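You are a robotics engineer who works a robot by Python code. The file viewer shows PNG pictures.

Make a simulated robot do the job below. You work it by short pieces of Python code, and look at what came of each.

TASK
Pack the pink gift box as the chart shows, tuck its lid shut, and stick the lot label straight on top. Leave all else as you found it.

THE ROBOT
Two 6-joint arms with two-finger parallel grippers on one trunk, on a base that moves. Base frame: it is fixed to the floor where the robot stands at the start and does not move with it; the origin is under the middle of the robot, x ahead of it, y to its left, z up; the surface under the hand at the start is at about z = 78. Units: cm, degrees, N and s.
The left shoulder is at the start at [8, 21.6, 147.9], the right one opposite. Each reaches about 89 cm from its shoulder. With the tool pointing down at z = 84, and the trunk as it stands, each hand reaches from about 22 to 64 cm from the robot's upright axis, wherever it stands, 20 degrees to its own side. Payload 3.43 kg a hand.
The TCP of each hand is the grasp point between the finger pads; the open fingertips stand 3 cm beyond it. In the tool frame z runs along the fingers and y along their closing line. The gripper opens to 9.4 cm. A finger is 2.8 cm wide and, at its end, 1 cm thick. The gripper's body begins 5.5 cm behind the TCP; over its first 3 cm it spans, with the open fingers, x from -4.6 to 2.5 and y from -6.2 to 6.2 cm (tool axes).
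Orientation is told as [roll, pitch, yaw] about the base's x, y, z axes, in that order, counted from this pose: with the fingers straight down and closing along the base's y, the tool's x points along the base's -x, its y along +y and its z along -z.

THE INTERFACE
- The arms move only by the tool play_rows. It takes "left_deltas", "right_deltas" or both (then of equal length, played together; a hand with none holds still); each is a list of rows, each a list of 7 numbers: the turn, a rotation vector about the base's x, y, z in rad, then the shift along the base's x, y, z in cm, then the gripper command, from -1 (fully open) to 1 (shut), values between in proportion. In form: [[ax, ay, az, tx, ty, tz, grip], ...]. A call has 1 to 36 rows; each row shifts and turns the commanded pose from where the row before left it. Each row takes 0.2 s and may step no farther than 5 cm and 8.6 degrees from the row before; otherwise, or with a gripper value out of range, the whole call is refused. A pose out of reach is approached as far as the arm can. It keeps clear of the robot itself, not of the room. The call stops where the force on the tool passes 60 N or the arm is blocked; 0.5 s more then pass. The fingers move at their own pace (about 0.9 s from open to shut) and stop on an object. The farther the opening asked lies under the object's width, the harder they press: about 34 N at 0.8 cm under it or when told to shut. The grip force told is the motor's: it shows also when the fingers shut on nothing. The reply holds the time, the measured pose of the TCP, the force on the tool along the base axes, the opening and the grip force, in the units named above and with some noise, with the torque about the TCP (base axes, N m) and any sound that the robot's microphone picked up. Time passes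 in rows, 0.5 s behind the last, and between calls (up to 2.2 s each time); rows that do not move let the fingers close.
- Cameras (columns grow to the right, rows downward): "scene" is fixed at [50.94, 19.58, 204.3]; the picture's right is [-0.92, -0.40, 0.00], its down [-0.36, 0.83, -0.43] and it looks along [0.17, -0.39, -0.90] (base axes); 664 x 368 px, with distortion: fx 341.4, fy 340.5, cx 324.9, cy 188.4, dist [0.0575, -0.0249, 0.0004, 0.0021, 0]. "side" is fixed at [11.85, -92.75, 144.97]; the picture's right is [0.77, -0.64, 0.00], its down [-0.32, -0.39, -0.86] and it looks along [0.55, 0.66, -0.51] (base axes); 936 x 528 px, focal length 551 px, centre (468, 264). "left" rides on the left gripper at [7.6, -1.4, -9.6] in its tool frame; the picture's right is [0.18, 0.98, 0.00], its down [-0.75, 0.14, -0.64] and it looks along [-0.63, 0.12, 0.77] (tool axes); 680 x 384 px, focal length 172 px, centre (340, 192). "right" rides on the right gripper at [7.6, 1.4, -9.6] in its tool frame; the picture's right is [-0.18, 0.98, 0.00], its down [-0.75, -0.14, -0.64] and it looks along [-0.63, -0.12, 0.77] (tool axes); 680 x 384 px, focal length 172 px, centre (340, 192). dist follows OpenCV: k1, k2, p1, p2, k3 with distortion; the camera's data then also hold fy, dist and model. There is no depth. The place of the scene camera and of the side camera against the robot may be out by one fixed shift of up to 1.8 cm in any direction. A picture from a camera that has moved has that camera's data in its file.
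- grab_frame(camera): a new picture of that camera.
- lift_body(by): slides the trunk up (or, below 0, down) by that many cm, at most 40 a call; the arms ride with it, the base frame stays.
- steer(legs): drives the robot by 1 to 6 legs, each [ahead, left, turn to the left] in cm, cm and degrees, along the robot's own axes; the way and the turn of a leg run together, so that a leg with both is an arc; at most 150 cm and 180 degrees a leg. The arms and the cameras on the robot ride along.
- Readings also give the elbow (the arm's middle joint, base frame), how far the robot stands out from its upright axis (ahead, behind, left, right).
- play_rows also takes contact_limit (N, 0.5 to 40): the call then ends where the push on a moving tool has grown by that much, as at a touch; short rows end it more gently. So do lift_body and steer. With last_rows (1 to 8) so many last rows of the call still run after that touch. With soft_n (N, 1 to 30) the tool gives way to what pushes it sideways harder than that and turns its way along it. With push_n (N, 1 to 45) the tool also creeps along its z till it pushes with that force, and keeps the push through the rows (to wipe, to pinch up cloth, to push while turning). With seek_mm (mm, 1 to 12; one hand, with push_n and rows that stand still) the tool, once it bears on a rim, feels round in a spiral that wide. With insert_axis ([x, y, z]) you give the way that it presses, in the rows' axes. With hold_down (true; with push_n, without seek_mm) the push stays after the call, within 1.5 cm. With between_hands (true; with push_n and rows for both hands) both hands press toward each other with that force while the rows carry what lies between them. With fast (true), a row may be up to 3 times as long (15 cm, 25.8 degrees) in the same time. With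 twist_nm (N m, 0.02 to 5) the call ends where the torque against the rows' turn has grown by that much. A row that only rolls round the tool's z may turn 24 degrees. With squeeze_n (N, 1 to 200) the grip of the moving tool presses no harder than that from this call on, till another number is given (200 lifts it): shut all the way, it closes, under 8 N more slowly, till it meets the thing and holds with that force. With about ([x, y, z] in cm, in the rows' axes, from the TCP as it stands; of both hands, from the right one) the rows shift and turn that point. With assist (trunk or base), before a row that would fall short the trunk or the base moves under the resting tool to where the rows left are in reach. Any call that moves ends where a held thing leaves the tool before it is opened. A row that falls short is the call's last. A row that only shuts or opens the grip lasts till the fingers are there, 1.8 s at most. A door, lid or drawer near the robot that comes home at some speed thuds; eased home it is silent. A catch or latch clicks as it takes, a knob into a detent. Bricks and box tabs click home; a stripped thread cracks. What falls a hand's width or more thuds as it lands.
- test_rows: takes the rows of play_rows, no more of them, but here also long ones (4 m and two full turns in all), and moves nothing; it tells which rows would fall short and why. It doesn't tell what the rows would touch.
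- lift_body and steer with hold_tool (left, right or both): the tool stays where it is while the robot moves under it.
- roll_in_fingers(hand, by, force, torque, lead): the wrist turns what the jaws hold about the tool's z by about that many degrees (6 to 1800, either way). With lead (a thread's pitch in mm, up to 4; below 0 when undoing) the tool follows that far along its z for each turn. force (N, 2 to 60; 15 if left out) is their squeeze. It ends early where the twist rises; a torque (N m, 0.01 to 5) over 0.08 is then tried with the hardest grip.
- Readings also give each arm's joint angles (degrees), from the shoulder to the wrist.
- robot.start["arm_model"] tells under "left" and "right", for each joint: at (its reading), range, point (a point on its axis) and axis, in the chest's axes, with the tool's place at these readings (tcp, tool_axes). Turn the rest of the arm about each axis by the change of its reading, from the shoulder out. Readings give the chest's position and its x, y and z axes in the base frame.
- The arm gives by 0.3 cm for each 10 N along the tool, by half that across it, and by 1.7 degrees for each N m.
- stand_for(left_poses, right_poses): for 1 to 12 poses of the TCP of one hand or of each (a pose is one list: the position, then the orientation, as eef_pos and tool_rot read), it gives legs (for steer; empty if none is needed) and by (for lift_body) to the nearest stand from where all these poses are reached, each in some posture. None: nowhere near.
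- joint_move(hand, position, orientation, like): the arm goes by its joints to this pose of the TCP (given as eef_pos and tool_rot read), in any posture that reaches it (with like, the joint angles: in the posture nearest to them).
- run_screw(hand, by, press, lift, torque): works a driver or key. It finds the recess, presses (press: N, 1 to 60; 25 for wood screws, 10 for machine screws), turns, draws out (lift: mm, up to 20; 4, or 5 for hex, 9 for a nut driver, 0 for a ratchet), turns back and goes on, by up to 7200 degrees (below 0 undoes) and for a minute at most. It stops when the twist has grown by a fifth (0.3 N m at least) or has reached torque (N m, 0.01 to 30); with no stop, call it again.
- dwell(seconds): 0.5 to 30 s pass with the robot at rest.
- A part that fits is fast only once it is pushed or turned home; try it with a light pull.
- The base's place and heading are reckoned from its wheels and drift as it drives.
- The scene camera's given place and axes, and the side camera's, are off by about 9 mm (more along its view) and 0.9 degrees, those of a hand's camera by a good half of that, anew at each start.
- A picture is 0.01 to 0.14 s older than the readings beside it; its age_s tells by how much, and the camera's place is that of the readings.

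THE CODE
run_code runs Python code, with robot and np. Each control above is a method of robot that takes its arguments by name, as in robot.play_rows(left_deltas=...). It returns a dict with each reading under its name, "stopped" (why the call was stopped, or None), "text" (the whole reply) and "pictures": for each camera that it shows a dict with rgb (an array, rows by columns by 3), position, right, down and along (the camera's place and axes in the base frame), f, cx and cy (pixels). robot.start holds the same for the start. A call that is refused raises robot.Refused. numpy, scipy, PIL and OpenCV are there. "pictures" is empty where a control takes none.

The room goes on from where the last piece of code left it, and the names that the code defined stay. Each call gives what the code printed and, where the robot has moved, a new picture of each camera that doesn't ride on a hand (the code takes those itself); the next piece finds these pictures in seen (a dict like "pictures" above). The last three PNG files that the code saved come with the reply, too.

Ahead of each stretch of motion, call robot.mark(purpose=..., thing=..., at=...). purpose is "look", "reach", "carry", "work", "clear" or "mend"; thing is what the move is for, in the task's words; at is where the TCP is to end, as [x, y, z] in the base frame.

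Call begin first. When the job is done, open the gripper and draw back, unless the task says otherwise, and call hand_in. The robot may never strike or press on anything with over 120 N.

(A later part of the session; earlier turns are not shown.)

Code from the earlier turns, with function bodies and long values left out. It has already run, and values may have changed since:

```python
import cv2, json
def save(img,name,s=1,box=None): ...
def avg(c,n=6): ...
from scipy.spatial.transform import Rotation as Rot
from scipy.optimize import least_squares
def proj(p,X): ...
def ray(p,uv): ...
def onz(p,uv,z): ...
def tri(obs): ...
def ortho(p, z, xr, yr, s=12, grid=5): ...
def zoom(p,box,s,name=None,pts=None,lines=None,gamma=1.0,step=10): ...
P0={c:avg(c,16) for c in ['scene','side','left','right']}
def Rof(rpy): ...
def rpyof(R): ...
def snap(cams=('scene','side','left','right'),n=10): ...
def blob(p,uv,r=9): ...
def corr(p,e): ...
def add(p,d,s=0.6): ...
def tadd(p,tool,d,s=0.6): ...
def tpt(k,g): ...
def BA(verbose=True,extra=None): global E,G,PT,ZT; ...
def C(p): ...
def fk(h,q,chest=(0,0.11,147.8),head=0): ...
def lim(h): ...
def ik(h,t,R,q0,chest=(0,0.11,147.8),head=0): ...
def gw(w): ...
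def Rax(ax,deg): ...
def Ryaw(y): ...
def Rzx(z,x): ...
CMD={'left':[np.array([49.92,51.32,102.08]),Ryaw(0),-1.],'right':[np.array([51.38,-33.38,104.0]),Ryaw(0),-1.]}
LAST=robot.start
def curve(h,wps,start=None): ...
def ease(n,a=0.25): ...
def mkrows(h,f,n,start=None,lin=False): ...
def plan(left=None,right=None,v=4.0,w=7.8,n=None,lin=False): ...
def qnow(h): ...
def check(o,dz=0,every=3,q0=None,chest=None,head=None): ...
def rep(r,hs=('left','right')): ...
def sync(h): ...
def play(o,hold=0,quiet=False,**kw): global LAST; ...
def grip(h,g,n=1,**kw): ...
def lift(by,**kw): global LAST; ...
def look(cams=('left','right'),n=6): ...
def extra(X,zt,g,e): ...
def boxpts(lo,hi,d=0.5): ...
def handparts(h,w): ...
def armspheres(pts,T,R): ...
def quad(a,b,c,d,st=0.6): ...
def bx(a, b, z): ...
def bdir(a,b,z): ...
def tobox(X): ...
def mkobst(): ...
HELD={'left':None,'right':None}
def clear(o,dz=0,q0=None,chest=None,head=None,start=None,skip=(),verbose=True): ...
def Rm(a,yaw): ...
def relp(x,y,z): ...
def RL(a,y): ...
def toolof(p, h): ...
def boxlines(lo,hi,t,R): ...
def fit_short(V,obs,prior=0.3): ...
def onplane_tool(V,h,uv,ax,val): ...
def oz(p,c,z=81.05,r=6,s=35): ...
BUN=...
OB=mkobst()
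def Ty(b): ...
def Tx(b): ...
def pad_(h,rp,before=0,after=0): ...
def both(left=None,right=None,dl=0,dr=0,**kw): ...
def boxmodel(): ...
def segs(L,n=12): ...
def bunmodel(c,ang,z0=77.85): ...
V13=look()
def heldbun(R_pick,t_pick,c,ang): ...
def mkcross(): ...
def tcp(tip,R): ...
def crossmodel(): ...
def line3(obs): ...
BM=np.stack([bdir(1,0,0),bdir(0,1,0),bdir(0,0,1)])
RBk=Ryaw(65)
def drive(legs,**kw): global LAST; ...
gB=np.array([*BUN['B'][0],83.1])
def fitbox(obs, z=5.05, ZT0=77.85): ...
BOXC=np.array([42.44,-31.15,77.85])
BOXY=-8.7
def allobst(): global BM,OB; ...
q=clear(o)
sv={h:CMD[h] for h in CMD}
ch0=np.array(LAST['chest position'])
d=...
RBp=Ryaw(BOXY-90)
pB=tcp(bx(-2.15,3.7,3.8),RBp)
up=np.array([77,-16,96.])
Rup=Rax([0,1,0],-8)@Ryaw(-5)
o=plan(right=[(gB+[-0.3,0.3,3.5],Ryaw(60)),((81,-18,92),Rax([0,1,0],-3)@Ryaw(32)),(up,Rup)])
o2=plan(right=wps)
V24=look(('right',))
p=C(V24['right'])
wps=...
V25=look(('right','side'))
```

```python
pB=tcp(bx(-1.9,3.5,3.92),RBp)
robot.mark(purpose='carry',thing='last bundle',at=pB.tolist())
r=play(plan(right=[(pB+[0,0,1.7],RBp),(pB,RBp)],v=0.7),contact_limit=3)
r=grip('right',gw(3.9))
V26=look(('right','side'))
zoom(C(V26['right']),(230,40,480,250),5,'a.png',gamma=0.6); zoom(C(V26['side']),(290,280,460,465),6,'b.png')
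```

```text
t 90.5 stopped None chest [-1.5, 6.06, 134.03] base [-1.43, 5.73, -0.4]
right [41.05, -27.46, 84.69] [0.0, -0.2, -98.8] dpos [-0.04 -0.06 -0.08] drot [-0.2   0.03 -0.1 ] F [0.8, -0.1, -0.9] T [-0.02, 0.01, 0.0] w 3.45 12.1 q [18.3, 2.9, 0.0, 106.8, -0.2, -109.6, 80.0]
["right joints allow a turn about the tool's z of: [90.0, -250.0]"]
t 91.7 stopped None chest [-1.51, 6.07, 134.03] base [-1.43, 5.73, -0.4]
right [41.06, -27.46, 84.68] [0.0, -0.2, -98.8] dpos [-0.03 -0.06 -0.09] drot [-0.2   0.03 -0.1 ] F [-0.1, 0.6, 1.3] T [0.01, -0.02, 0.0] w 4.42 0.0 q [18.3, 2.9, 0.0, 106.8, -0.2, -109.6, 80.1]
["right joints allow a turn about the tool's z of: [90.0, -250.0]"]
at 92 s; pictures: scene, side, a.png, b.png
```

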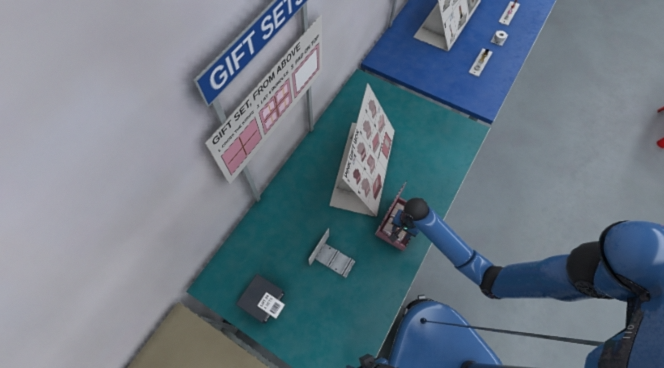

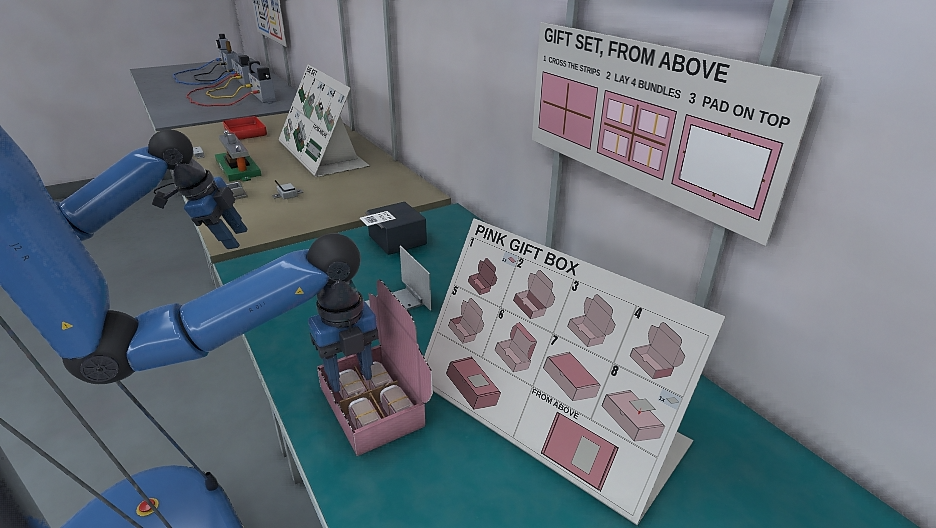

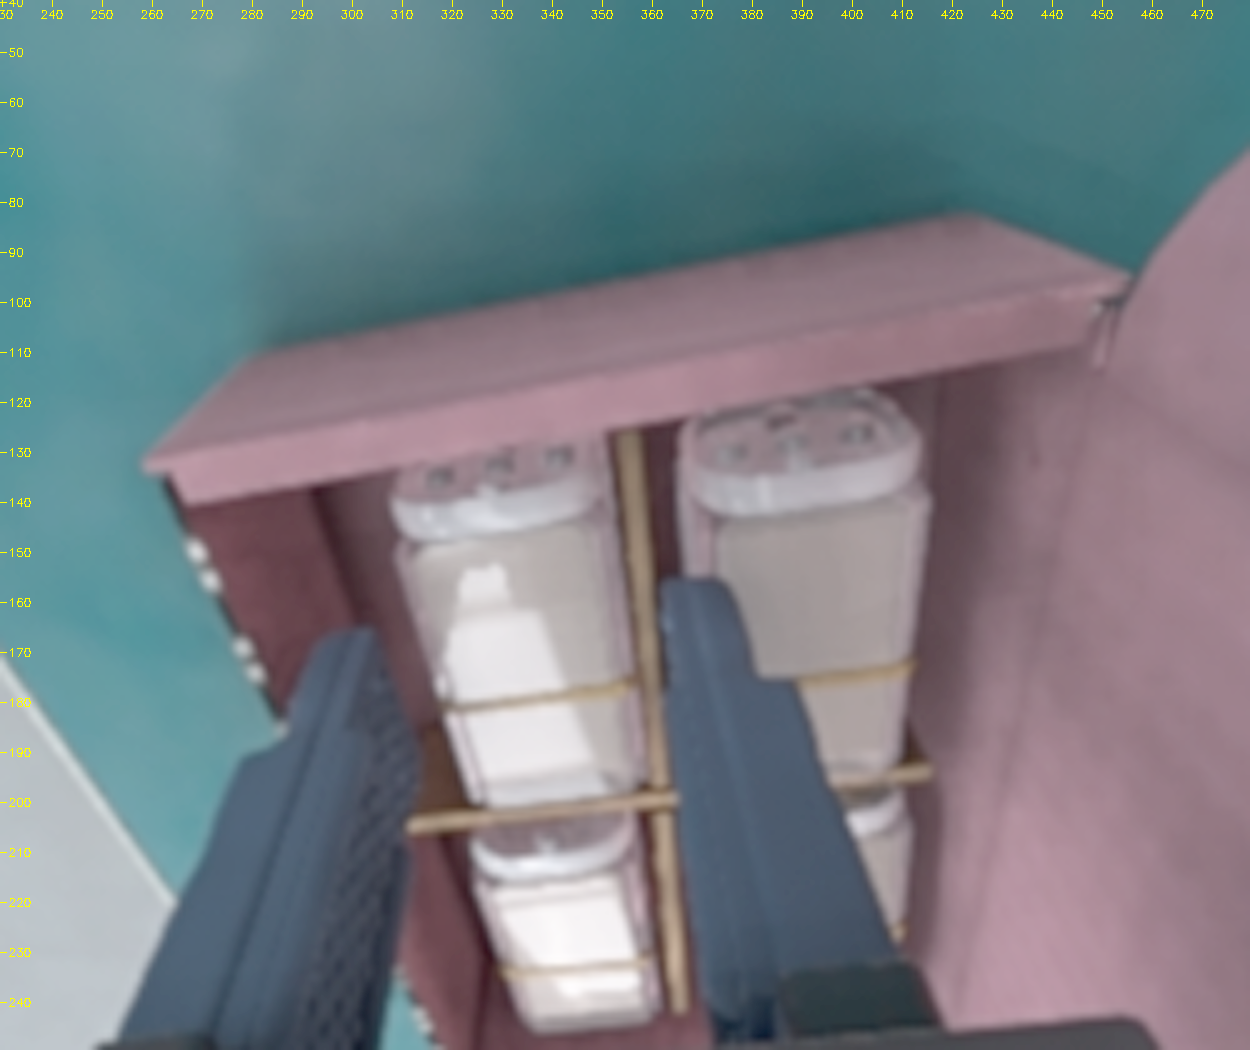

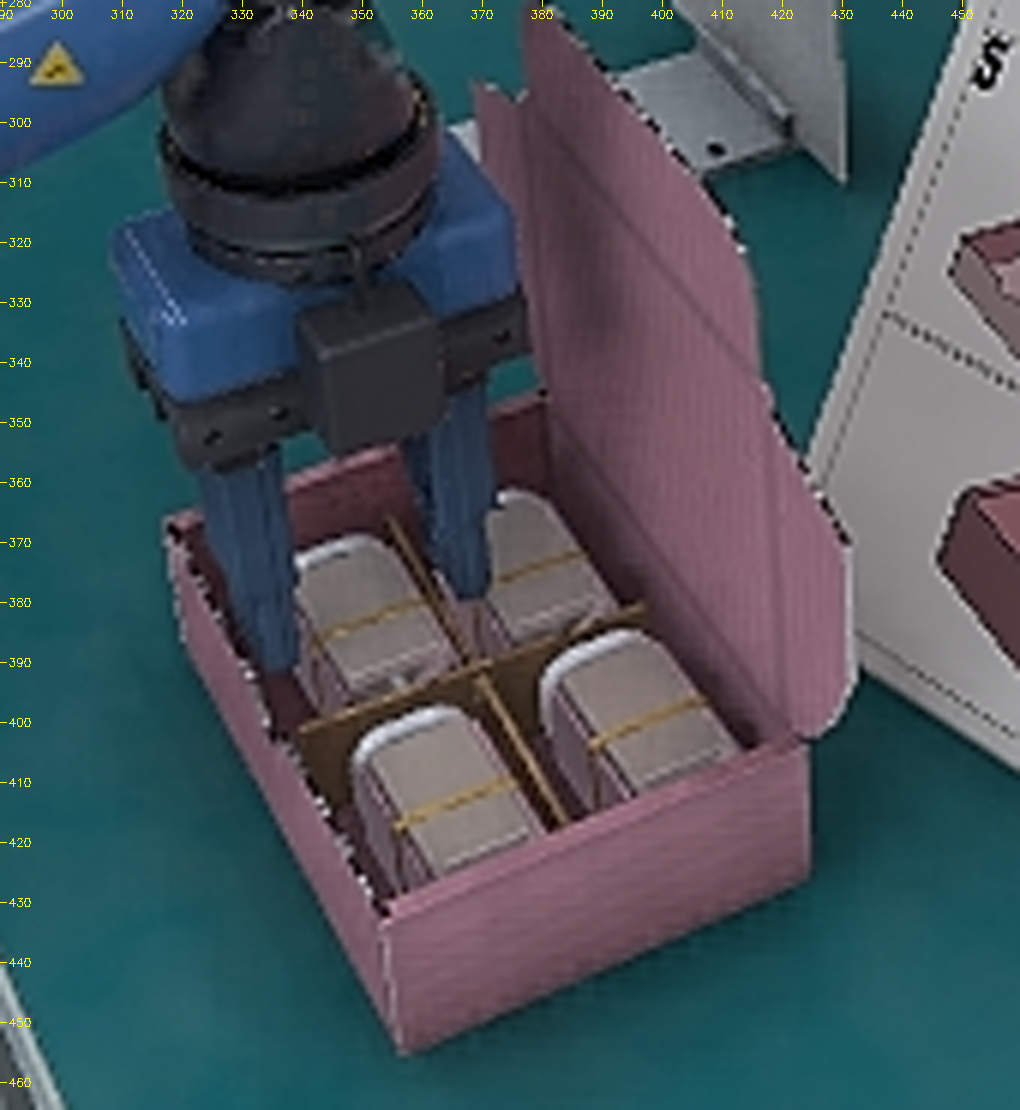

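```python
HELD['right']=None
CMD['right'][0]=CMD['right'][0]+[-0.04,-0.06,-0.09]; CMD['right'][1]=Rax([1,0,0],-0.2)@CMD['right'][1]
OB['bunB']=boxpts((-3.6,0.4,0.2),(-0.1,6.6,3.6),0.3)@BM+BOXC
c0=CMD['right'][0]
Pc=(PT['padTL']+PT['padTR'])/2+[0.05,-0.25,0]; gP=Pc+[0,0,1.5]; RP=Ryaw(-98.3); print(Pc,np.degrees(np.arctan2(*(PT['padTL']-PT['padTR'])[[1,0]]))-90,np.linalg.norm(PT['padTL']-PT['padTR']))
o=plan(right=[(c0+bdir(0.1,0,2.6),Rax([0,1,0],-1)@RBp,gw(3.9)),((43,-17,91),Rax([0,1,0],-9)@RP,gw(3)),((53,-11,94),Rax([0,1,0],-9)@RP,gw(2.6)),((63,-9.8,94.3),Rax([0,1,0],-2)@RP),(gP+[0,0,3.6],RP)])
clear(o); print(robot.test_rows(right_deltas=o['right'][0].tolist())['text'])
robot.mark(purpose='reach',thing='pad',at=gP.tolist())
r=play(o)
V27=look(('right',))
p=C(V27['right']); zoom(p,(200,0,420,260),4,'a.png',gamma=0.8,pts=[PT[n] for n in ['scr1','scr2','rkFL','rkFR','padTL','padTR','padBL','padBR']],lines=segs([(PT['padTL'],PT['padTR'])]))
for n in ['scr1','scr2','rkFL','rkFR','padTL','padTR','padBL','padBR']: print(n,proj(p,PT[n]))
```

```text
[67.06 -9.81 87.38] -7.946036887039668 13.48071991976225
17 rows {'left/-dq': (-0.3, 0), 'right/-dq': (-11.1, 12), 'right/jointmargin': (0.8, 8), 'right/fing/lid': (4.0, 2), 'right/body/lid': (2.9, 0), 'right/arm/lid': (4.1, 0), 'right/fing/walls': (0.7, 0), 'right/fing/pad': (2.4, 16), 'right/fing/cross': (1.2, 0), 'right/fing/bunC': (2.7, 0), 'right/fing/bunA': (0.9, 0), 'right/fing/bunD': (2.8, 0), 'right/fing/bunB': (0.9, 0), 'right/fing/table': (4.4, 0)} {'right': [-6.0, 47.0, 51.0, 0.0, -98.0, 104.0]}
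every row is in reach
t 96.1 stopped None chest [-1.49, 6.07, 134.03] base [-1.43, 5.73, -0.4]
right [67.03, -9.76, 92.5] [-0.1, 0.0, -98.6] dpos [-0.03  0.05  0.02] drot [ 0.01  0.1  -0.3 ] F [0.8, -0.8, 0.5] T [-0.01, -0.01, -0.02] w 2.69 0.1 q [-6.0, 47.0, 0.0, 51.4, 0.1, -98.5, 104.0]
["right joints allow a turn about the tool's z of: [60.0, -270.0]"]
scr1 [261.58 116.38]
scr2 [318.85 148.83]
rkFL [226.75 117.37]
rkFR [254.25 163.99]
padTL [310.39  69.77]
padTR [345.17 210.54]
padBL [321.71  62.87]
padBR [343.06 168.39]
at 96 s; pictures: scene, side, a.png
```

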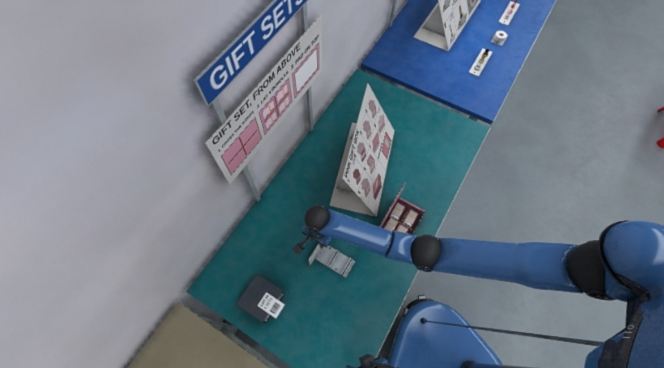

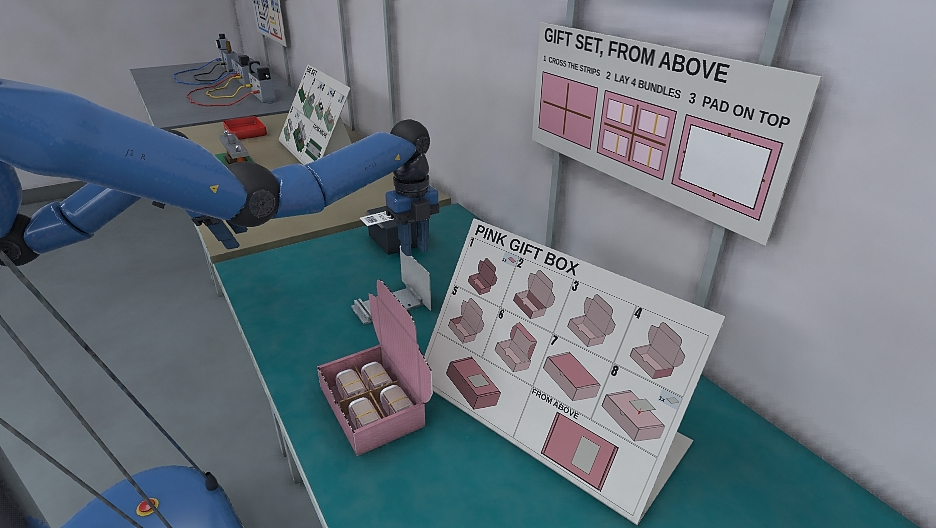

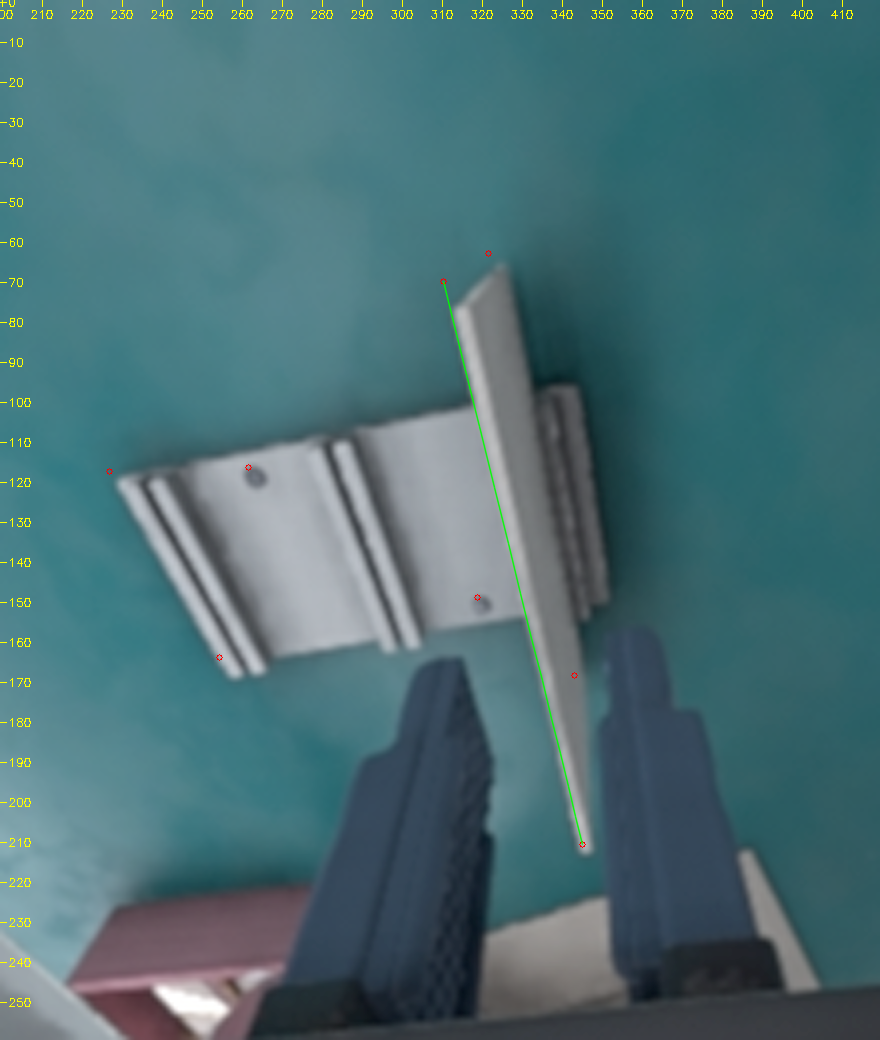

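```python
a=onz(p,(315,76.3),87.38); b=onz(p,(346,212.7),87.38); print(a,b,np.linalg.norm(a-b),np.degrees(np.arctan2(*(a-b)[[1,0]]))-90)
print('rack shift',onz(p,(263.3,118.7),78.43)-PT['scr1'],onz(p,(319.8,150.5),78.43)-PT['scr2'])
Pc=(a+b)/2; gP=Pc+[0,0,1.5]; RP=Ryaw(-98.2)
robot.mark(purpose='reach',thing='pad',at=gP.tolist())
r=play(plan(right=[(gP,RP,gw(1.8))],v=1.6),quiet=True); r=grip('right',1.0,squeeze_n=20)
V28=look(('right',))
zoom(V28['right'],(250,0,420,260),4,'a.png',gamma=0.8)
```

```text
[68.08 -3.31 87.38] [ 66.06 -16.61  87.38] 13.455177142304052 -8.645356488330904
rack shift [ 0.02 -0.32 -0.03] [ 0.02 -0.3  -0.03]
t 98.3 stopped None chest [-1.53, 6.09, 134.03] base [-1.43, 5.73, -0.4]
right [66.97, -9.92, 89.06] [-0.1, 0.2, -98.3] dpos [-0.1   0.04  0.18] drot [ 0.21  0.07 -0.1 ] F [-1.9, 1.2, 0.4] T [0.02, 0.12, 0.01] w 0.16 22.0 q [-5.7, 47.2, 0.0, 44.6, 0.2, -92.0, 103.7]
["right joints allow a turn about the tool's z of: [60.0, -270.0]"]
at 98 s; pictures: scene, side, a.png
```

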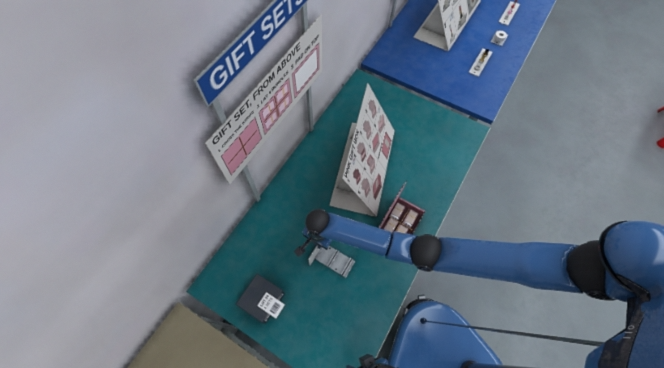

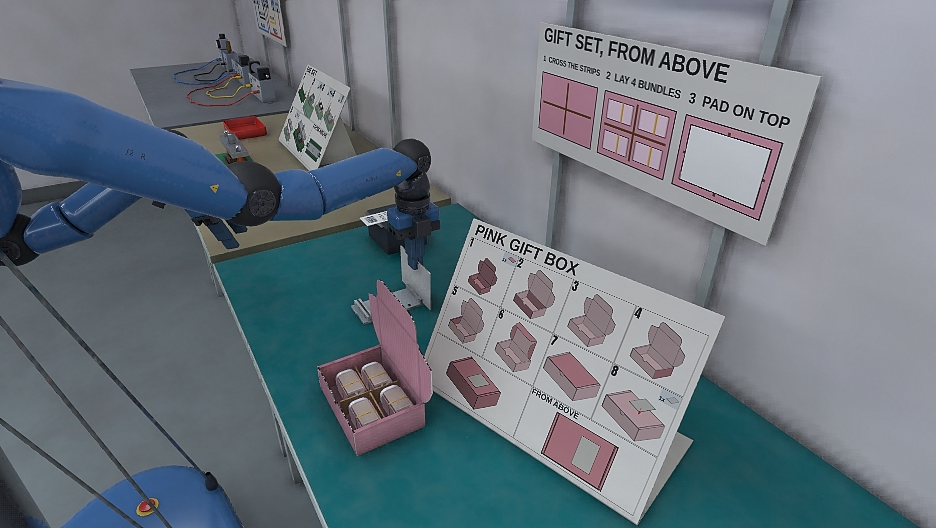

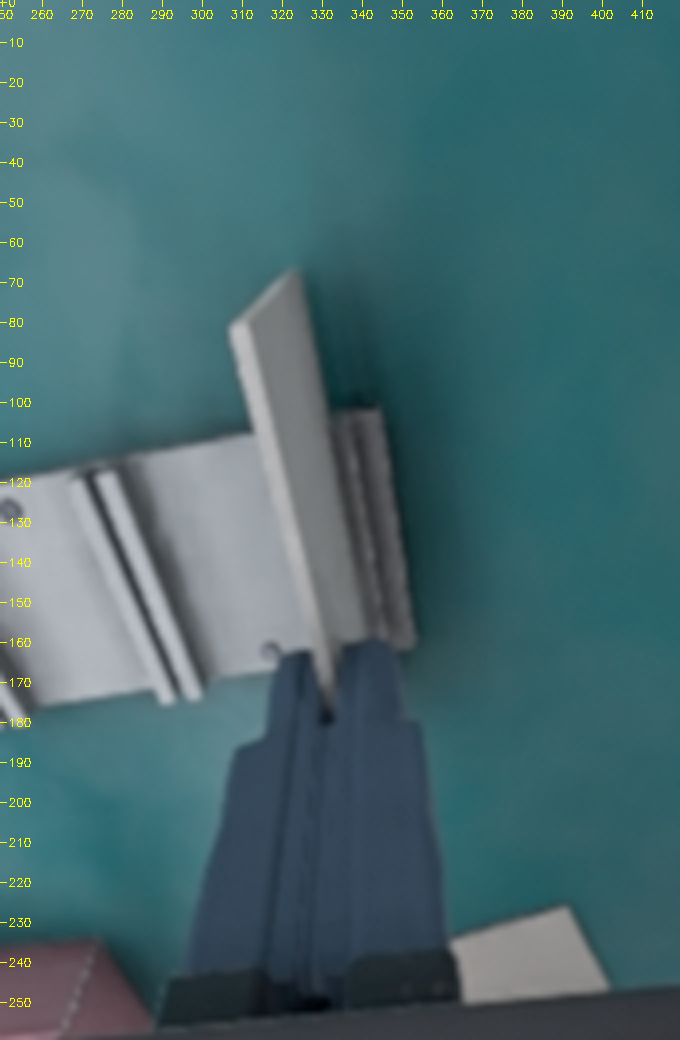

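```python
x=fitbox([(C(V26['right']),(-5.68,8.45,5.05),(258,132.5)),(C(V26['right']),(5.68,8.45,5.05),(456,94.5)),(C(V26['right']),(-5.68,8.45,0),(279,110.5)),(C(V26['right']),(5.68,8.45,0),(424,82)),
          (C(V25['right']),(-5.68,8.45,5.05),(275.5,122)),(C(V25['right']),(-5.68,-8.45,5.05),(328,248)),(C(V25['right']),(5.68,-8.45,5.05),(415.5,239.5))])
ODO=np.array([0.04,-0.28,0])
BOXC=np.array([42.5,-31.42,77.85]); BOXY=-8.8
allobst(); OB['bunB']=boxpts((-3.6,0.4,0.2),(-0.1,6.6,3.6),0.3)@BM+BOXC; OB.pop('pad')
OB['rack']=boxpts((53.5,-13,78),(68.5,-4,79.6))
HELD['right']=boxpts((-6.73,-0.15,1.62),(6.73,0.15,10.62),0.3)
def Rpad(phi,dy=0): return Rax([0,0,1],dy+1e-9)@Rax(bdir(0,1,0),-(90-phi))@Ryaw(BOXY-90)
def padpose(a,z,phi,b=0):
    R=Rpad(phi); return bx(a,b,z)-R[:,2]*10.62,R
c0=CMD['right'][0]
wps=[(c0+[0,0,2.8],RP),((58,-9,93.5),Rpad(72)),((44,-13,93),Rpad(50)),((36,-22,91.5),Rpad(40)),padpose(1.8,7.0,40,1.0),padpose(3.9,5.0,40)]
o=plan(right=wps); q=clear(o); print(robot.test_rows(right_deltas=o['right'][0].tolist())['text']); check(o,every=4)
```

```text
[ 42.4  -31.38  -8.75] [ 1.3  0.  -0.3  0.2  2.3 -0.4 -2.2 -0.9 -1.1 -1.1 -0.1  1.2  0.4  1.1]
19 rows {'left/-dq': (-0.3, 0), 'right/-dq': (-19.5, 4), 'right/held/lid': (0.2, 9), 'right/held/walls': (1.0, 18), 'right/held/cross': (1.5, 18), 'right/held/bunC': (1.3, 18), 'right/held/bunA': (1.3, 18), 'right/held/bunD': (3.3, 13), 'right/held/bunB': (3.1, 12), 'right/held/rack': (0.0, 0), 'right/held/table': (1.1, 0)} {'right': [37.0, -23.0, 126.0, 26.0, -60.0, 57.0]}
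right hand would fall short: row 14, 15, 16, 17, 18 (row 14: the arm would meet the robot's body; short by 1.5 cm and 0.0 degrees; no clear posture reaches the last pose from here; it does with the base 0.0 cm ahead and 10.0 to the left; it does with the tool turned by [2.0, 15.0, 0.0] degrees about the base axes; with assist the robot looks for a place from which the rows are in reach)
right 3 [65.44 -9.72 92.63] q [  -6.   41.   63.   -1. -101.  104.] err 0.00 elb [ 33. -13. 109.] wr [ 64. -10. 113.]
right 7 [ 50.67 -10.29  93.35] q [-12.   3. 117. -10. -92. 107.] err 0.00 elb [ 12. -14.  98.] wr [ 41.  -9. 111.]
right 11 [ 38.1  -17.65  92.01] q [ -1. -30. 136.  -8. -59. 101.] err 0.00 elb [ -8. -16. 101.] wr [ 23. -15. 106.]
right 15 [ 36.36 -29.29  91.68] q [ 38. -27. 132.  25. -62.  58.] err 0.00 elb [ -4.  -7. 100.] wr [ 21. -27. 105.]
right 18 [ 38.31 -30.77  89.68] q [ 37. -23. 126.  26. -60.  57.] err 0.00 elb [-2. -9. 99.] wr [ 23. -28. 103.]
at 98 s; pictures: scene, side
```

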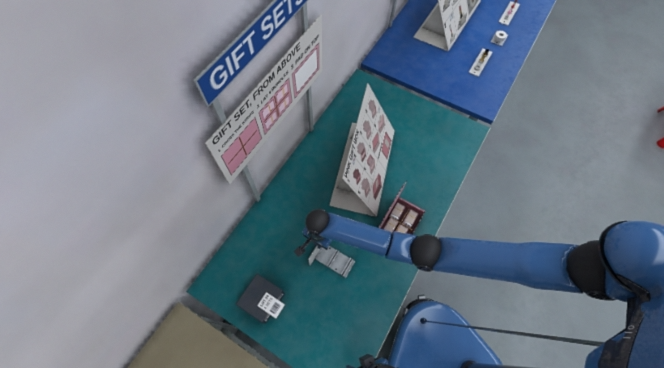

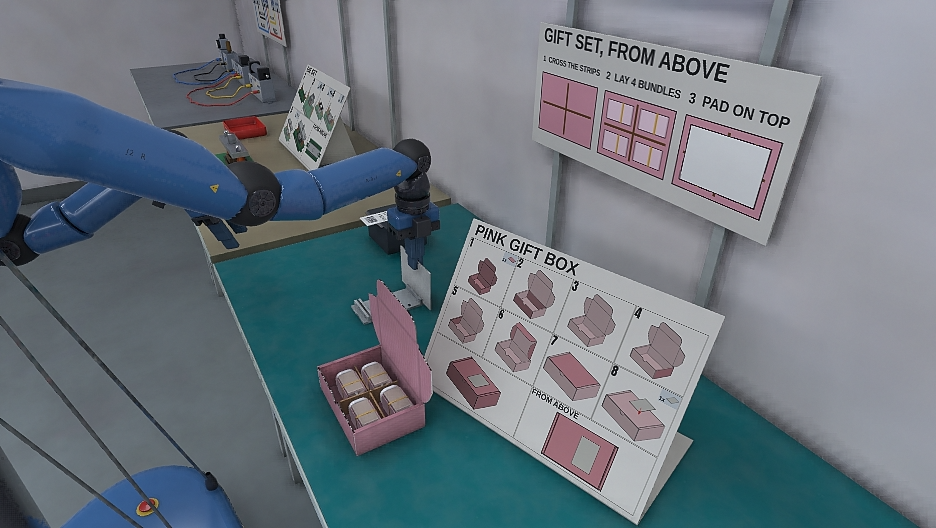

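```python
sv={h:CMD[h] for h in CMD}; ch0=np.array(LAST['chest position']); DZ=8
D=np.array([-2.5,-25,0])
for h in CMD: CMD[h]=[sv[h][0]+[0,0,DZ],sv[h][1],sv[h][2]]
post=padpose(-0.5,8.2,40,0.3); prep=(post[0]-D,post[1]); print(prep[0])
wps=[((52,-7.5,95.5),Rpad(64)),prep]
o=plan(right=wps); q=clear(o,dz=DZ); check(o,dz=DZ,every=4)
for f in (0.25,0.5,0.75,1):
    d=D*f; CMD['right']=[prep[0]+d,prep[1],1.]; CMD['left']=[sv['left'][0]+d+[0,0,DZ],sv['left'][1],sv['left'][2]]
    clear({h:(np.zeros((1,7)),[tuple(CMD[h])]) for h in CMD},chest=ch0+d+[0,0,DZ],q0=q)
o2=plan(right=[padpose(3.6,5.3,40),padpose(4.3,3.75,40)],v=1.5); clear(o2,chest=ch0+D+[0,0,DZ],q0=q)
CMD.update(sv)
# the same arm motion tried from here (trunk and base shifts taken out)
rows=np.vstack([o['right'][0],o2['right'][0]]); print(robot.test_rows(right_deltas=rows.tolist())['text'])
def orthoplane(p,O,U,Vv,ur,vr,s=40):
    us=np.arange(ur[0],ur[1],1/s); vs=np.arange(vr[1],vr[0],-1/s); A,B=np.meshgrid(us,vs)
    uv=proj(p,O+A[...,None]*U+B[...,None]*Vv).astype(np.float32); im=cv2.remap(p['rgb'],uv[...,0],uv[...,1],cv2.INTER_CUBIC); ov=im.copy()
    for u in range(int(np.ceil(ur[0])),int(ur[1])+1):
        c=int((u-ur[0])*s); cv2.line(ov,(c,0),(c,im.shape[0]),(255,255,0),1); cv2.putText(im,str(u),(c+2,12),0,0.4,(255,255,0),1); cv2.putText(ov,str(u),(c+2,12),0,0.4,(255,255,0),1)
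    for v in range(int(np.ceil(vr[0])),int(vr[1])+1):
        c=int((vr[1]-v)*s); cv2.line(ov,(0,c),(im.shape[1],c),(255,255,0),1); cv2.putText(im,str(v),(2,c-2),0,0.4,(255,255,0),1); cv2.putText(ov,str(v),(2,c-2),0,0.4,(255,255,0),1)
    return cv2.addWeighted(im,0.8,ov,0.2,0)
c_,s_=np.cos(np.radians(-8.2)),np.sin(np.radians(-8.2)); O0=np.array([42.64+5.6*c_,-31.17+5.6*s_,77.85]); U0=np.array([s_,-c_,0])
save(orthoplane(C(P0['side']),O0,U0,np.array([0,0,1.]),(-13,13),(3,22)),'a.png')
save(orthoplane(C(V13['right']),O0,U0,np.array([0,0,1.]),(-13,13),(3,22)),'b.png')
```

```text
[36.51 -4.8  92.88]
10 rows {'left/-dq': (-0.3, 0), 'right/-dq': (-16.1, 2)} {'right': [-42.0, -25.0, 119.0, -41.0, -64.0, 149.0]}
right 3 [55.6  -8.1  95.91] q [-12.  14.  97.  -7. -91. 109.] err 0.00 elb [ 18. -13. 108.] wr [ 49.  -7. 115.]
right 7 [40.26 -5.47 93.63] q [-32. -20. 119. -30. -66. 135.] err 0.00 elb [ -1. -20. 107.] wr [ 26.  -3. 108.]
right 9 [36.51 -4.8  92.88] q [-42. -25. 119. -41. -64. 149.] err 0.00 elb [ -3. -24. 108.] wr [ 21.  -2. 106.]
1 rows {'left/-dq': (-0.0, 0), 'right/-dq': (-0.0, 0)} {'left': [-14.0, -9.0, 128.0, -5.0, -100.0, -33.0], 'right': [-42.0, -25.0, 119.0, -41.0, -64.0, 149.0]}
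1 rows {'left/-dq': (-0.0, 0), 'right/-dq': (-0.0, 0), 'right/held/walls': (3.1, 0), 'right/held/cross': (4.9, 0), 'right/held/bunB': (4.5, 0)} {'left': [-14.0, -9.0, 128.0, -5.0, -100.0, -33.0], 'right': [-42.0, -25.0, 119.0, -41.0, -64.0, 149.0]}
1 rows {'left/-dq': (-0.0, 0), 'right/-dq': (-0.0, 0), 'right/held/walls': (3.1, 0), 'right/held/cross': (4.7, 0), 'right/held/bunA': (4.9, 0), 'right/held/bunD': (4.5, 0), 'right/held/bunB': (4.5, 0)} {'left': [-14.0, -9.0, 128.0, -5.0, -100.0, -33.0], 'right': [-42.0, -25.0, 119.0, -41.0, -64.0, 149.0]}
1 rows {'left/-dq': (-0.0, 0), 'right/-dq': (-0.0, 0), 'right/held/walls': (3.2, 0), 'right/held/cross': (4.7, 0), 'right/held/bunC': (4.9, 0), 'right/held/bunA': (4.8, 0), 'right/held/bunD': (4.5, 0), 'right/held/bunB': (4.5, 0)} {'left': [-14.0, -9.0, 128.0, -5.0, -100.0, -33.0], 'right': [-42.0, -25.0, 119.0, -41.0, -64.0, 149.0]}
7 rows {'left/-dq': (-0.0, 0), 'right/-dq': (-2.6, 1), 'right/held/lid': (1.6, 5), 'right/fing/walls': (4.0, 6), 'right/held/walls': (1.0, 4), 'right/fing/cross': (4.4, 6), 'right/held/cross': (0.3, 6), 'right/held/bunC': (0.1, 6), 'right/held/bunA': (0.1, 6), 'right/fing/bunD': (4.2, 6), 'right/held/bunD': (3.1, 6), 'right/fing/bunB': (4.2, 6), 'right/held/bunB': (2.8, 6), 'right/held/table': (3.6, 6)} {'right': [-32.0, -20.0, 107.0, -39.0, -53.0, 145.0]}
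every row is in reach
at 98 s; pictures: scene, side, a.png, b.png
```

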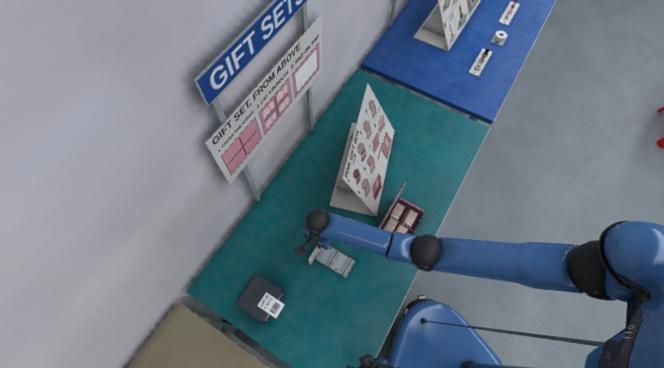

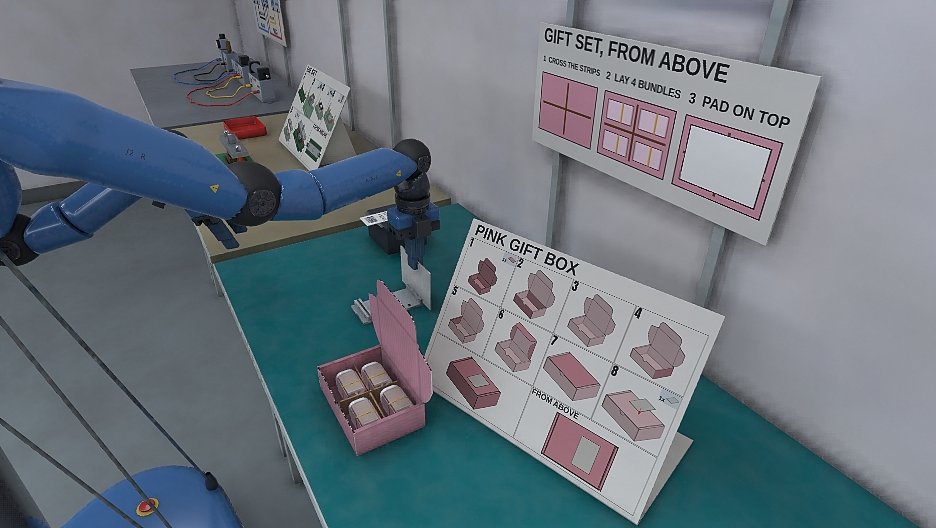

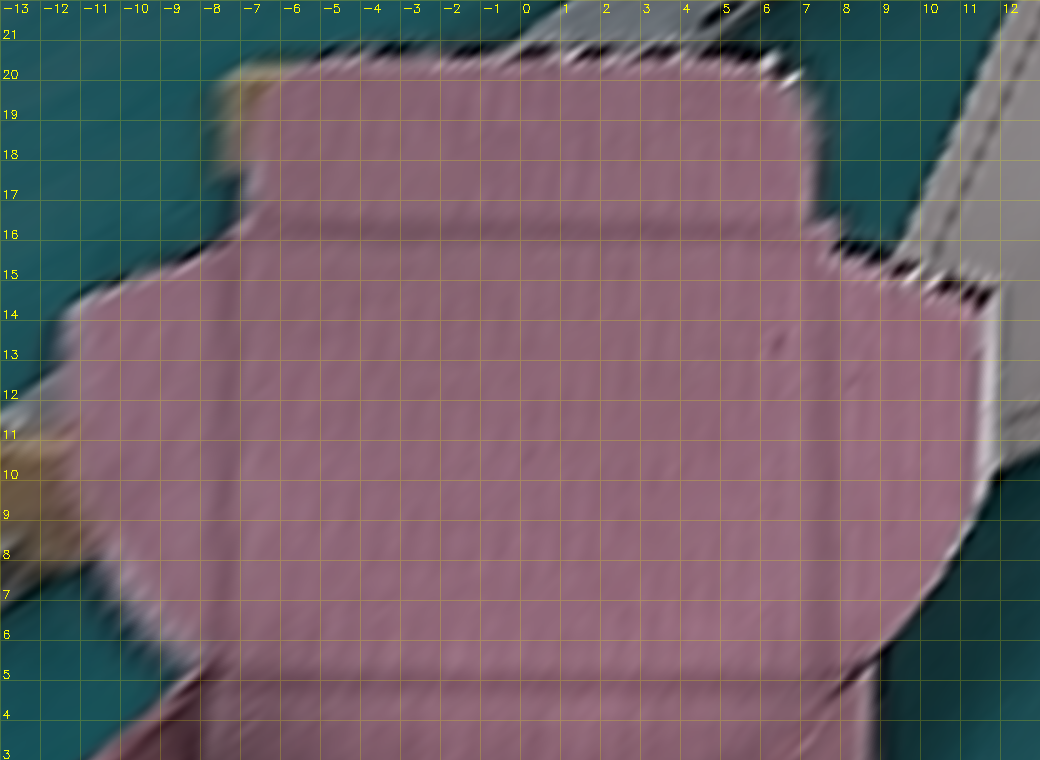

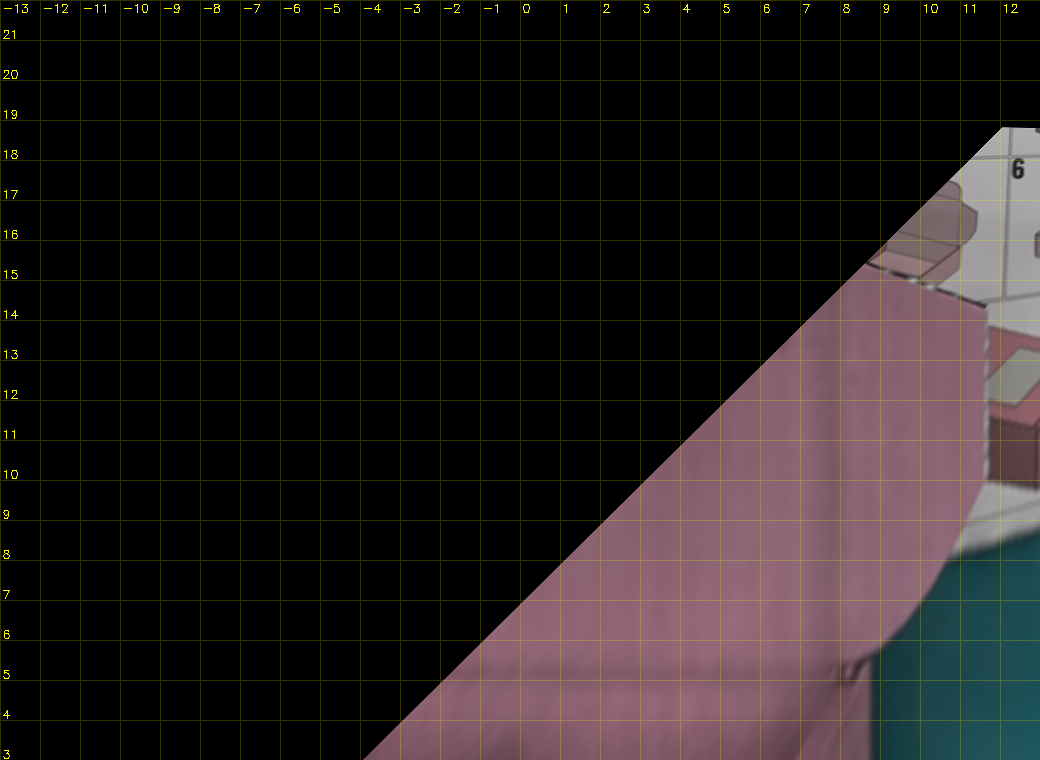

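```python
robot.mark(purpose='carry',thing='pad',at=padpose(4.3,3.75,40)[0].tolist())
r=lift(DZ)
o=plan(right=wps,v=3.6); r=play(o)
r=drive([[D[0]+0.17,D[1],0]])
V29=look(('right','side','scene','left'))
zoom(C(V29['right']),(100,20,520,260),3,'a.png',gamma=0.7,lines=segs(boxmodel()[:8]),step=20); zoom(C(V29['side']),(270,280,460,465),6,'b.png')
```

```text
t 99.8 stopped None chest [-1.49, 6.05, 141.95] base [-1.43, 5.73, -0.4]
left [40.44, 20.73, 98.97] [14.4, -14.1, -47.0] dpos [-0.02  0.   -0.11] drot [ 0.05  0.1  -0.01] F [-0.5, 0.1, -0.4] T [-0.01, -0.02, 0.0] w 4.01 0.0 q [-13.9, -8.7, 0.0, 128.7, -4.9, -100.4, -32.6]
right [67.1, -9.96, 96.89] [0.0, 0.1, -98.3] dpos [0.03 0.   0.01] drot [ 0.1  -0.01 -0.1 ] F [0.3, 0.7, 0.8] T [-0.01, -0.01, -0.02] w 0.16 22.6 q [-5.7, 47.3, 0.0, 44.4, 0.2, -91.8, 103.7]
t 102.6 stopped None chest [-1.51, 6.03, 141.96] base [-1.42, 5.73, -0.4]
right [36.57, -4.65, 92.98] [49.9, 0.2, -98.5] dpos [0.06 0.15 0.1 ] drot [0.21 0.07 0.3 ] F [0.3, 0.7, -1.1] T [0.0, 0.0, 0.04] w 0.16 22.8 q [-42.3, -25.3, 0.0, 119.4, -40.9, -63.9, 148.9]
["right joints allow a turn about the tool's z of: [20.0, -320.0]"]
t 105.2 stopped None chest [-4.06, -19.02, 141.96] base [-4.04, -18.73, -0.8]
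left [38.05, -4.63, 99.1] [14.6, -14.1, -47.4] dpos [ 0.1  -0.6   0.02] drot [ 0.18 -0.04  0.04] F [0.9, -0.6, 0.1] T [0.03, -0.01, 0.02] w 4.01 0.0 q [-13.8, -8.7, 0.0, 128.7, -4.8, -100.3, -32.6]
right [34.04, -29.94, 93.01] [49.7, 0.2, -98.9] dpos [ 0.22 -0.41  0.13] drot [0.24 0.26 0.3 ] F [0.1, 0.1, 0.4] T [-0.03, 0.03, 0.01] w 0.16 21.8 q [-42.3, -25.2, 0.0, 119.5, -40.7, -64.1, 148.7]
at 105 s; pictures: scene, side, a.png, b.png
```

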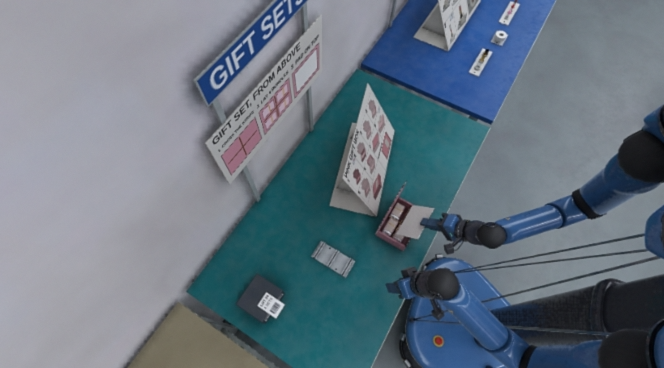

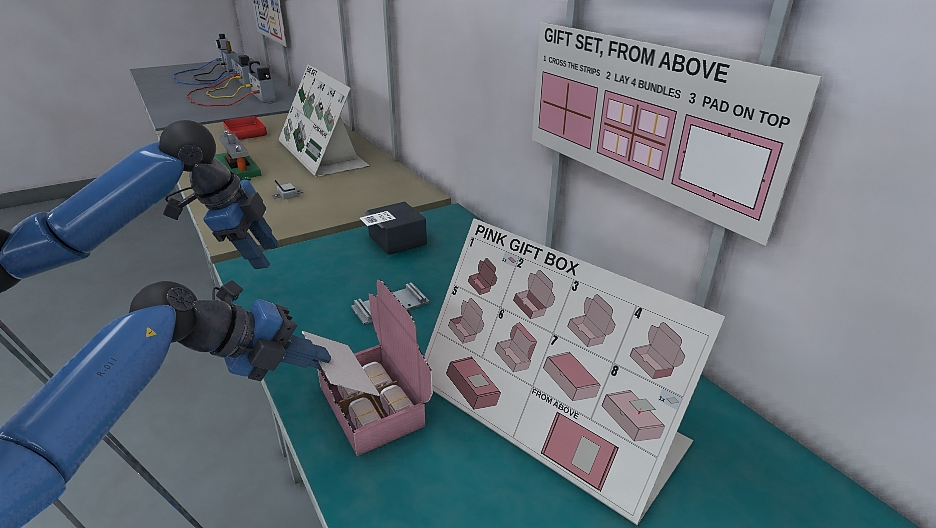

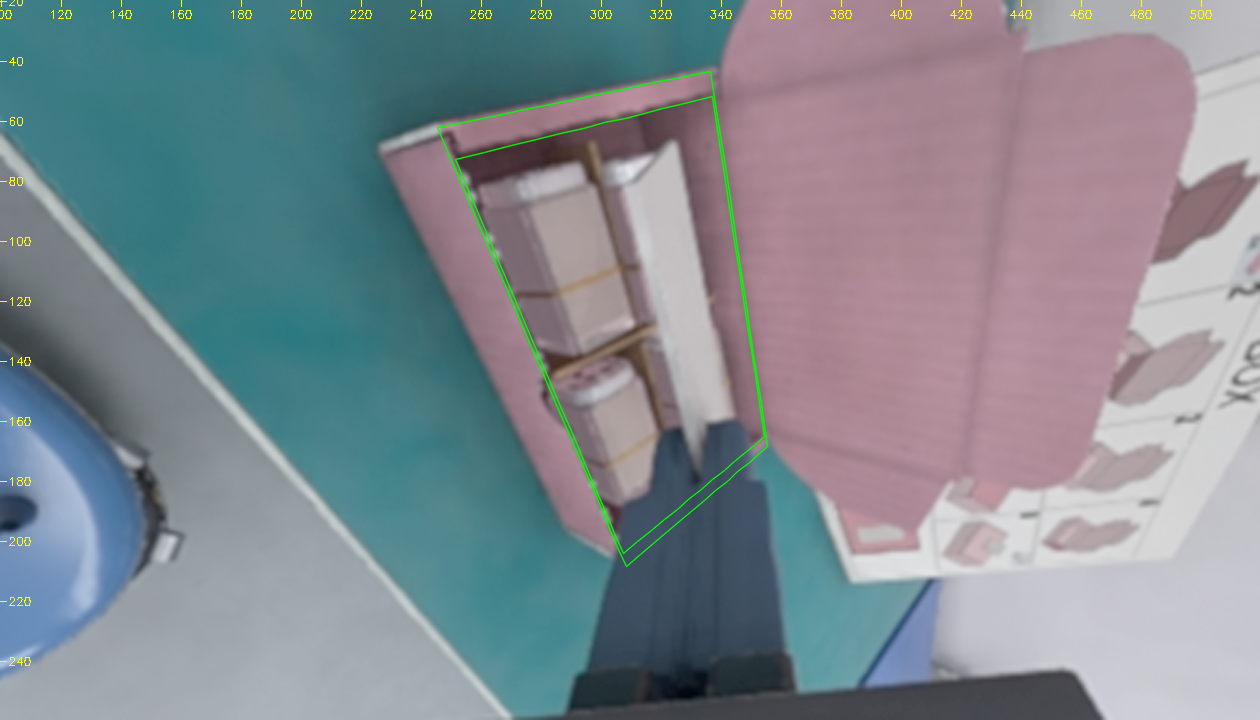

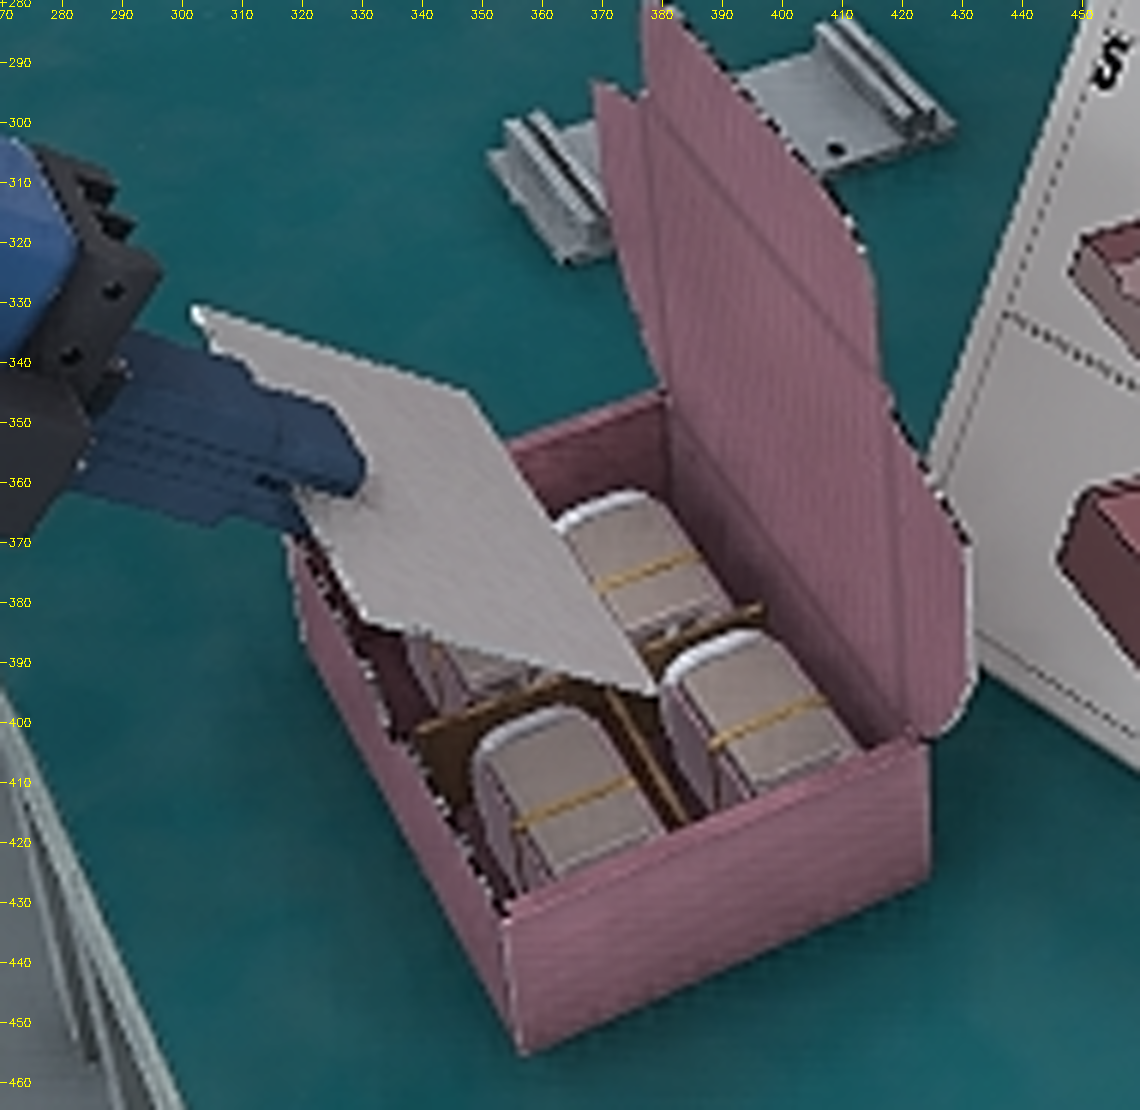

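```python
CMD['right'][0]=CMD['right'][0]+[0.2,-0.42,0.11]; CMD['right'][1]=Rot.from_rotvec(np.radians([0.22,0.18,0.3])).as_matrix()@CMD['right'][1]
CMD['left'][0]=CMD['left'][0]+[0.08,-0.58,0.0]
p=C(V29['right'])
x=fitbox([(p,(-5.68,8.45,5.05),(246.5,61)),(p,(5.68,8.45,5.05),(338,42)),(p,(-5.68,8.45,0),(226,68)),(p,(-5.68,-8.45,0),(288,194)),(p,(5.65,7.52,5.0),(340,54)),(p,(5.65,-7.52,5.0),(356,163.5)),(p,(5.65,7.52,16.2),(435,31)),(p,(5.65,-7.52,16.2),(421.5,180))])
t,R=CMD['right'][:2]
print('pad corners in box frame',[tobox(t+R@np.array(c)) for c in [(6.73,0,10.62),(-6.73,0,10.62)]],proj(p,t+R@np.array((6.73,0.15,10.62))),proj(p,t+R@np.array((6.73,0,1.62))))
print('hand view',onplane_tool(V29,'right',(325.3,66.3),1,0.15),onplane_tool(V29,'right',(309.5,80.5),1,0.0))
sd=C(V29['side'])
def f(x):
    Rr=Rot.from_rotvec(np.radians(x[3:6])).as_matrix()@R
    return np.r_[np.concatenate([proj(sd,t+x[:3]+Rr@np.array(c))-uv for c,uv in [((6.73,0.1,1.62),(301.5,330.7)),((6.73,0.1,10.62),(347.7,345.2)),((-6.73,0.1,10.62),(379.5,395.3)),((-6.73,0.1,1.62),(330.5,383))]]),x[3:6]/0.5,x[2]/0.1]
s=least_squares(f,np.zeros(6)); print('side-frame offset of pad',s.x,s.fun.round(1),' box: side frame',(42.44,-31.15),'model',BOXC)
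```

```text
[ 42.61 -31.39  -9.16] [ 0.5  0.2 -0.5  1.5 -0.6  0.6  0.2  2.2 -1.5 -0.2 -1.3 -0.1  6.9 -1.1 -0.6  0.6]
pad corners in box frame [array([-0.49,  6.9 ,  8.3 ]), array([-0.51, -6.56,  8.26])] [323.69  67.41] [306.27  82.  ]
hand view [ 6.71  0.15 11.81] [ 6.69 -0.    2.19]
side-frame offset of pad [-0.13  0.37  0.    0.05 -0.   -0.07] [ 0.2  0.3 -0.2  0.   0.  -0.2 -0.  -0.   0.1 -0.  -0.1  0. ]  box: side frame (42.44, -31.15) model [ 42.5  -31.42  77.85]
at 105 s; pictures: none, as the robot has not moved
```

```python
BOXC=np.array([42.58,-31.47,77.85]); BOXY=-8.85
robot.mark(purpose='carry',thing='pad',at=padpose(4.3,3.72,40)[0].tolist())
o=plan(right=[padpose(3.4,5.6,40),padpose(4.25,4.3,40),padpose(4.3,3.75,40)],v=1.3); r=play(o)
V30=look(('right','side'))
zoom(C(V30['right']),(150,20,450,260),4,'a.png',gamma=0.7,step=20); zoom(C(V30['side']),(290,280,460,465),6,'b.png')
```

```text
t 107.4 stopped None chest [-3.99, -19.0, 142.02] base [-4.03, -18.72, -0.8]
right [38.81, -30.64, 88.5] [49.7, 0.1, -98.9] dpos [0.02 0.24 0.07] drot [ 0.15  0.28 -0.05] F [-0.8, 0.6, -0.2] T [0.0, -0.07, 0.01] w 0.16 21.9 q [-32.6, -19.2, 0.0, 107.3, -38.4, -53.1, 144.6]
["right joints allow a turn about the tool's z of: [20.0, -310.0]"]
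at 107 s; pictures: scene, side, a.png, b.png
```

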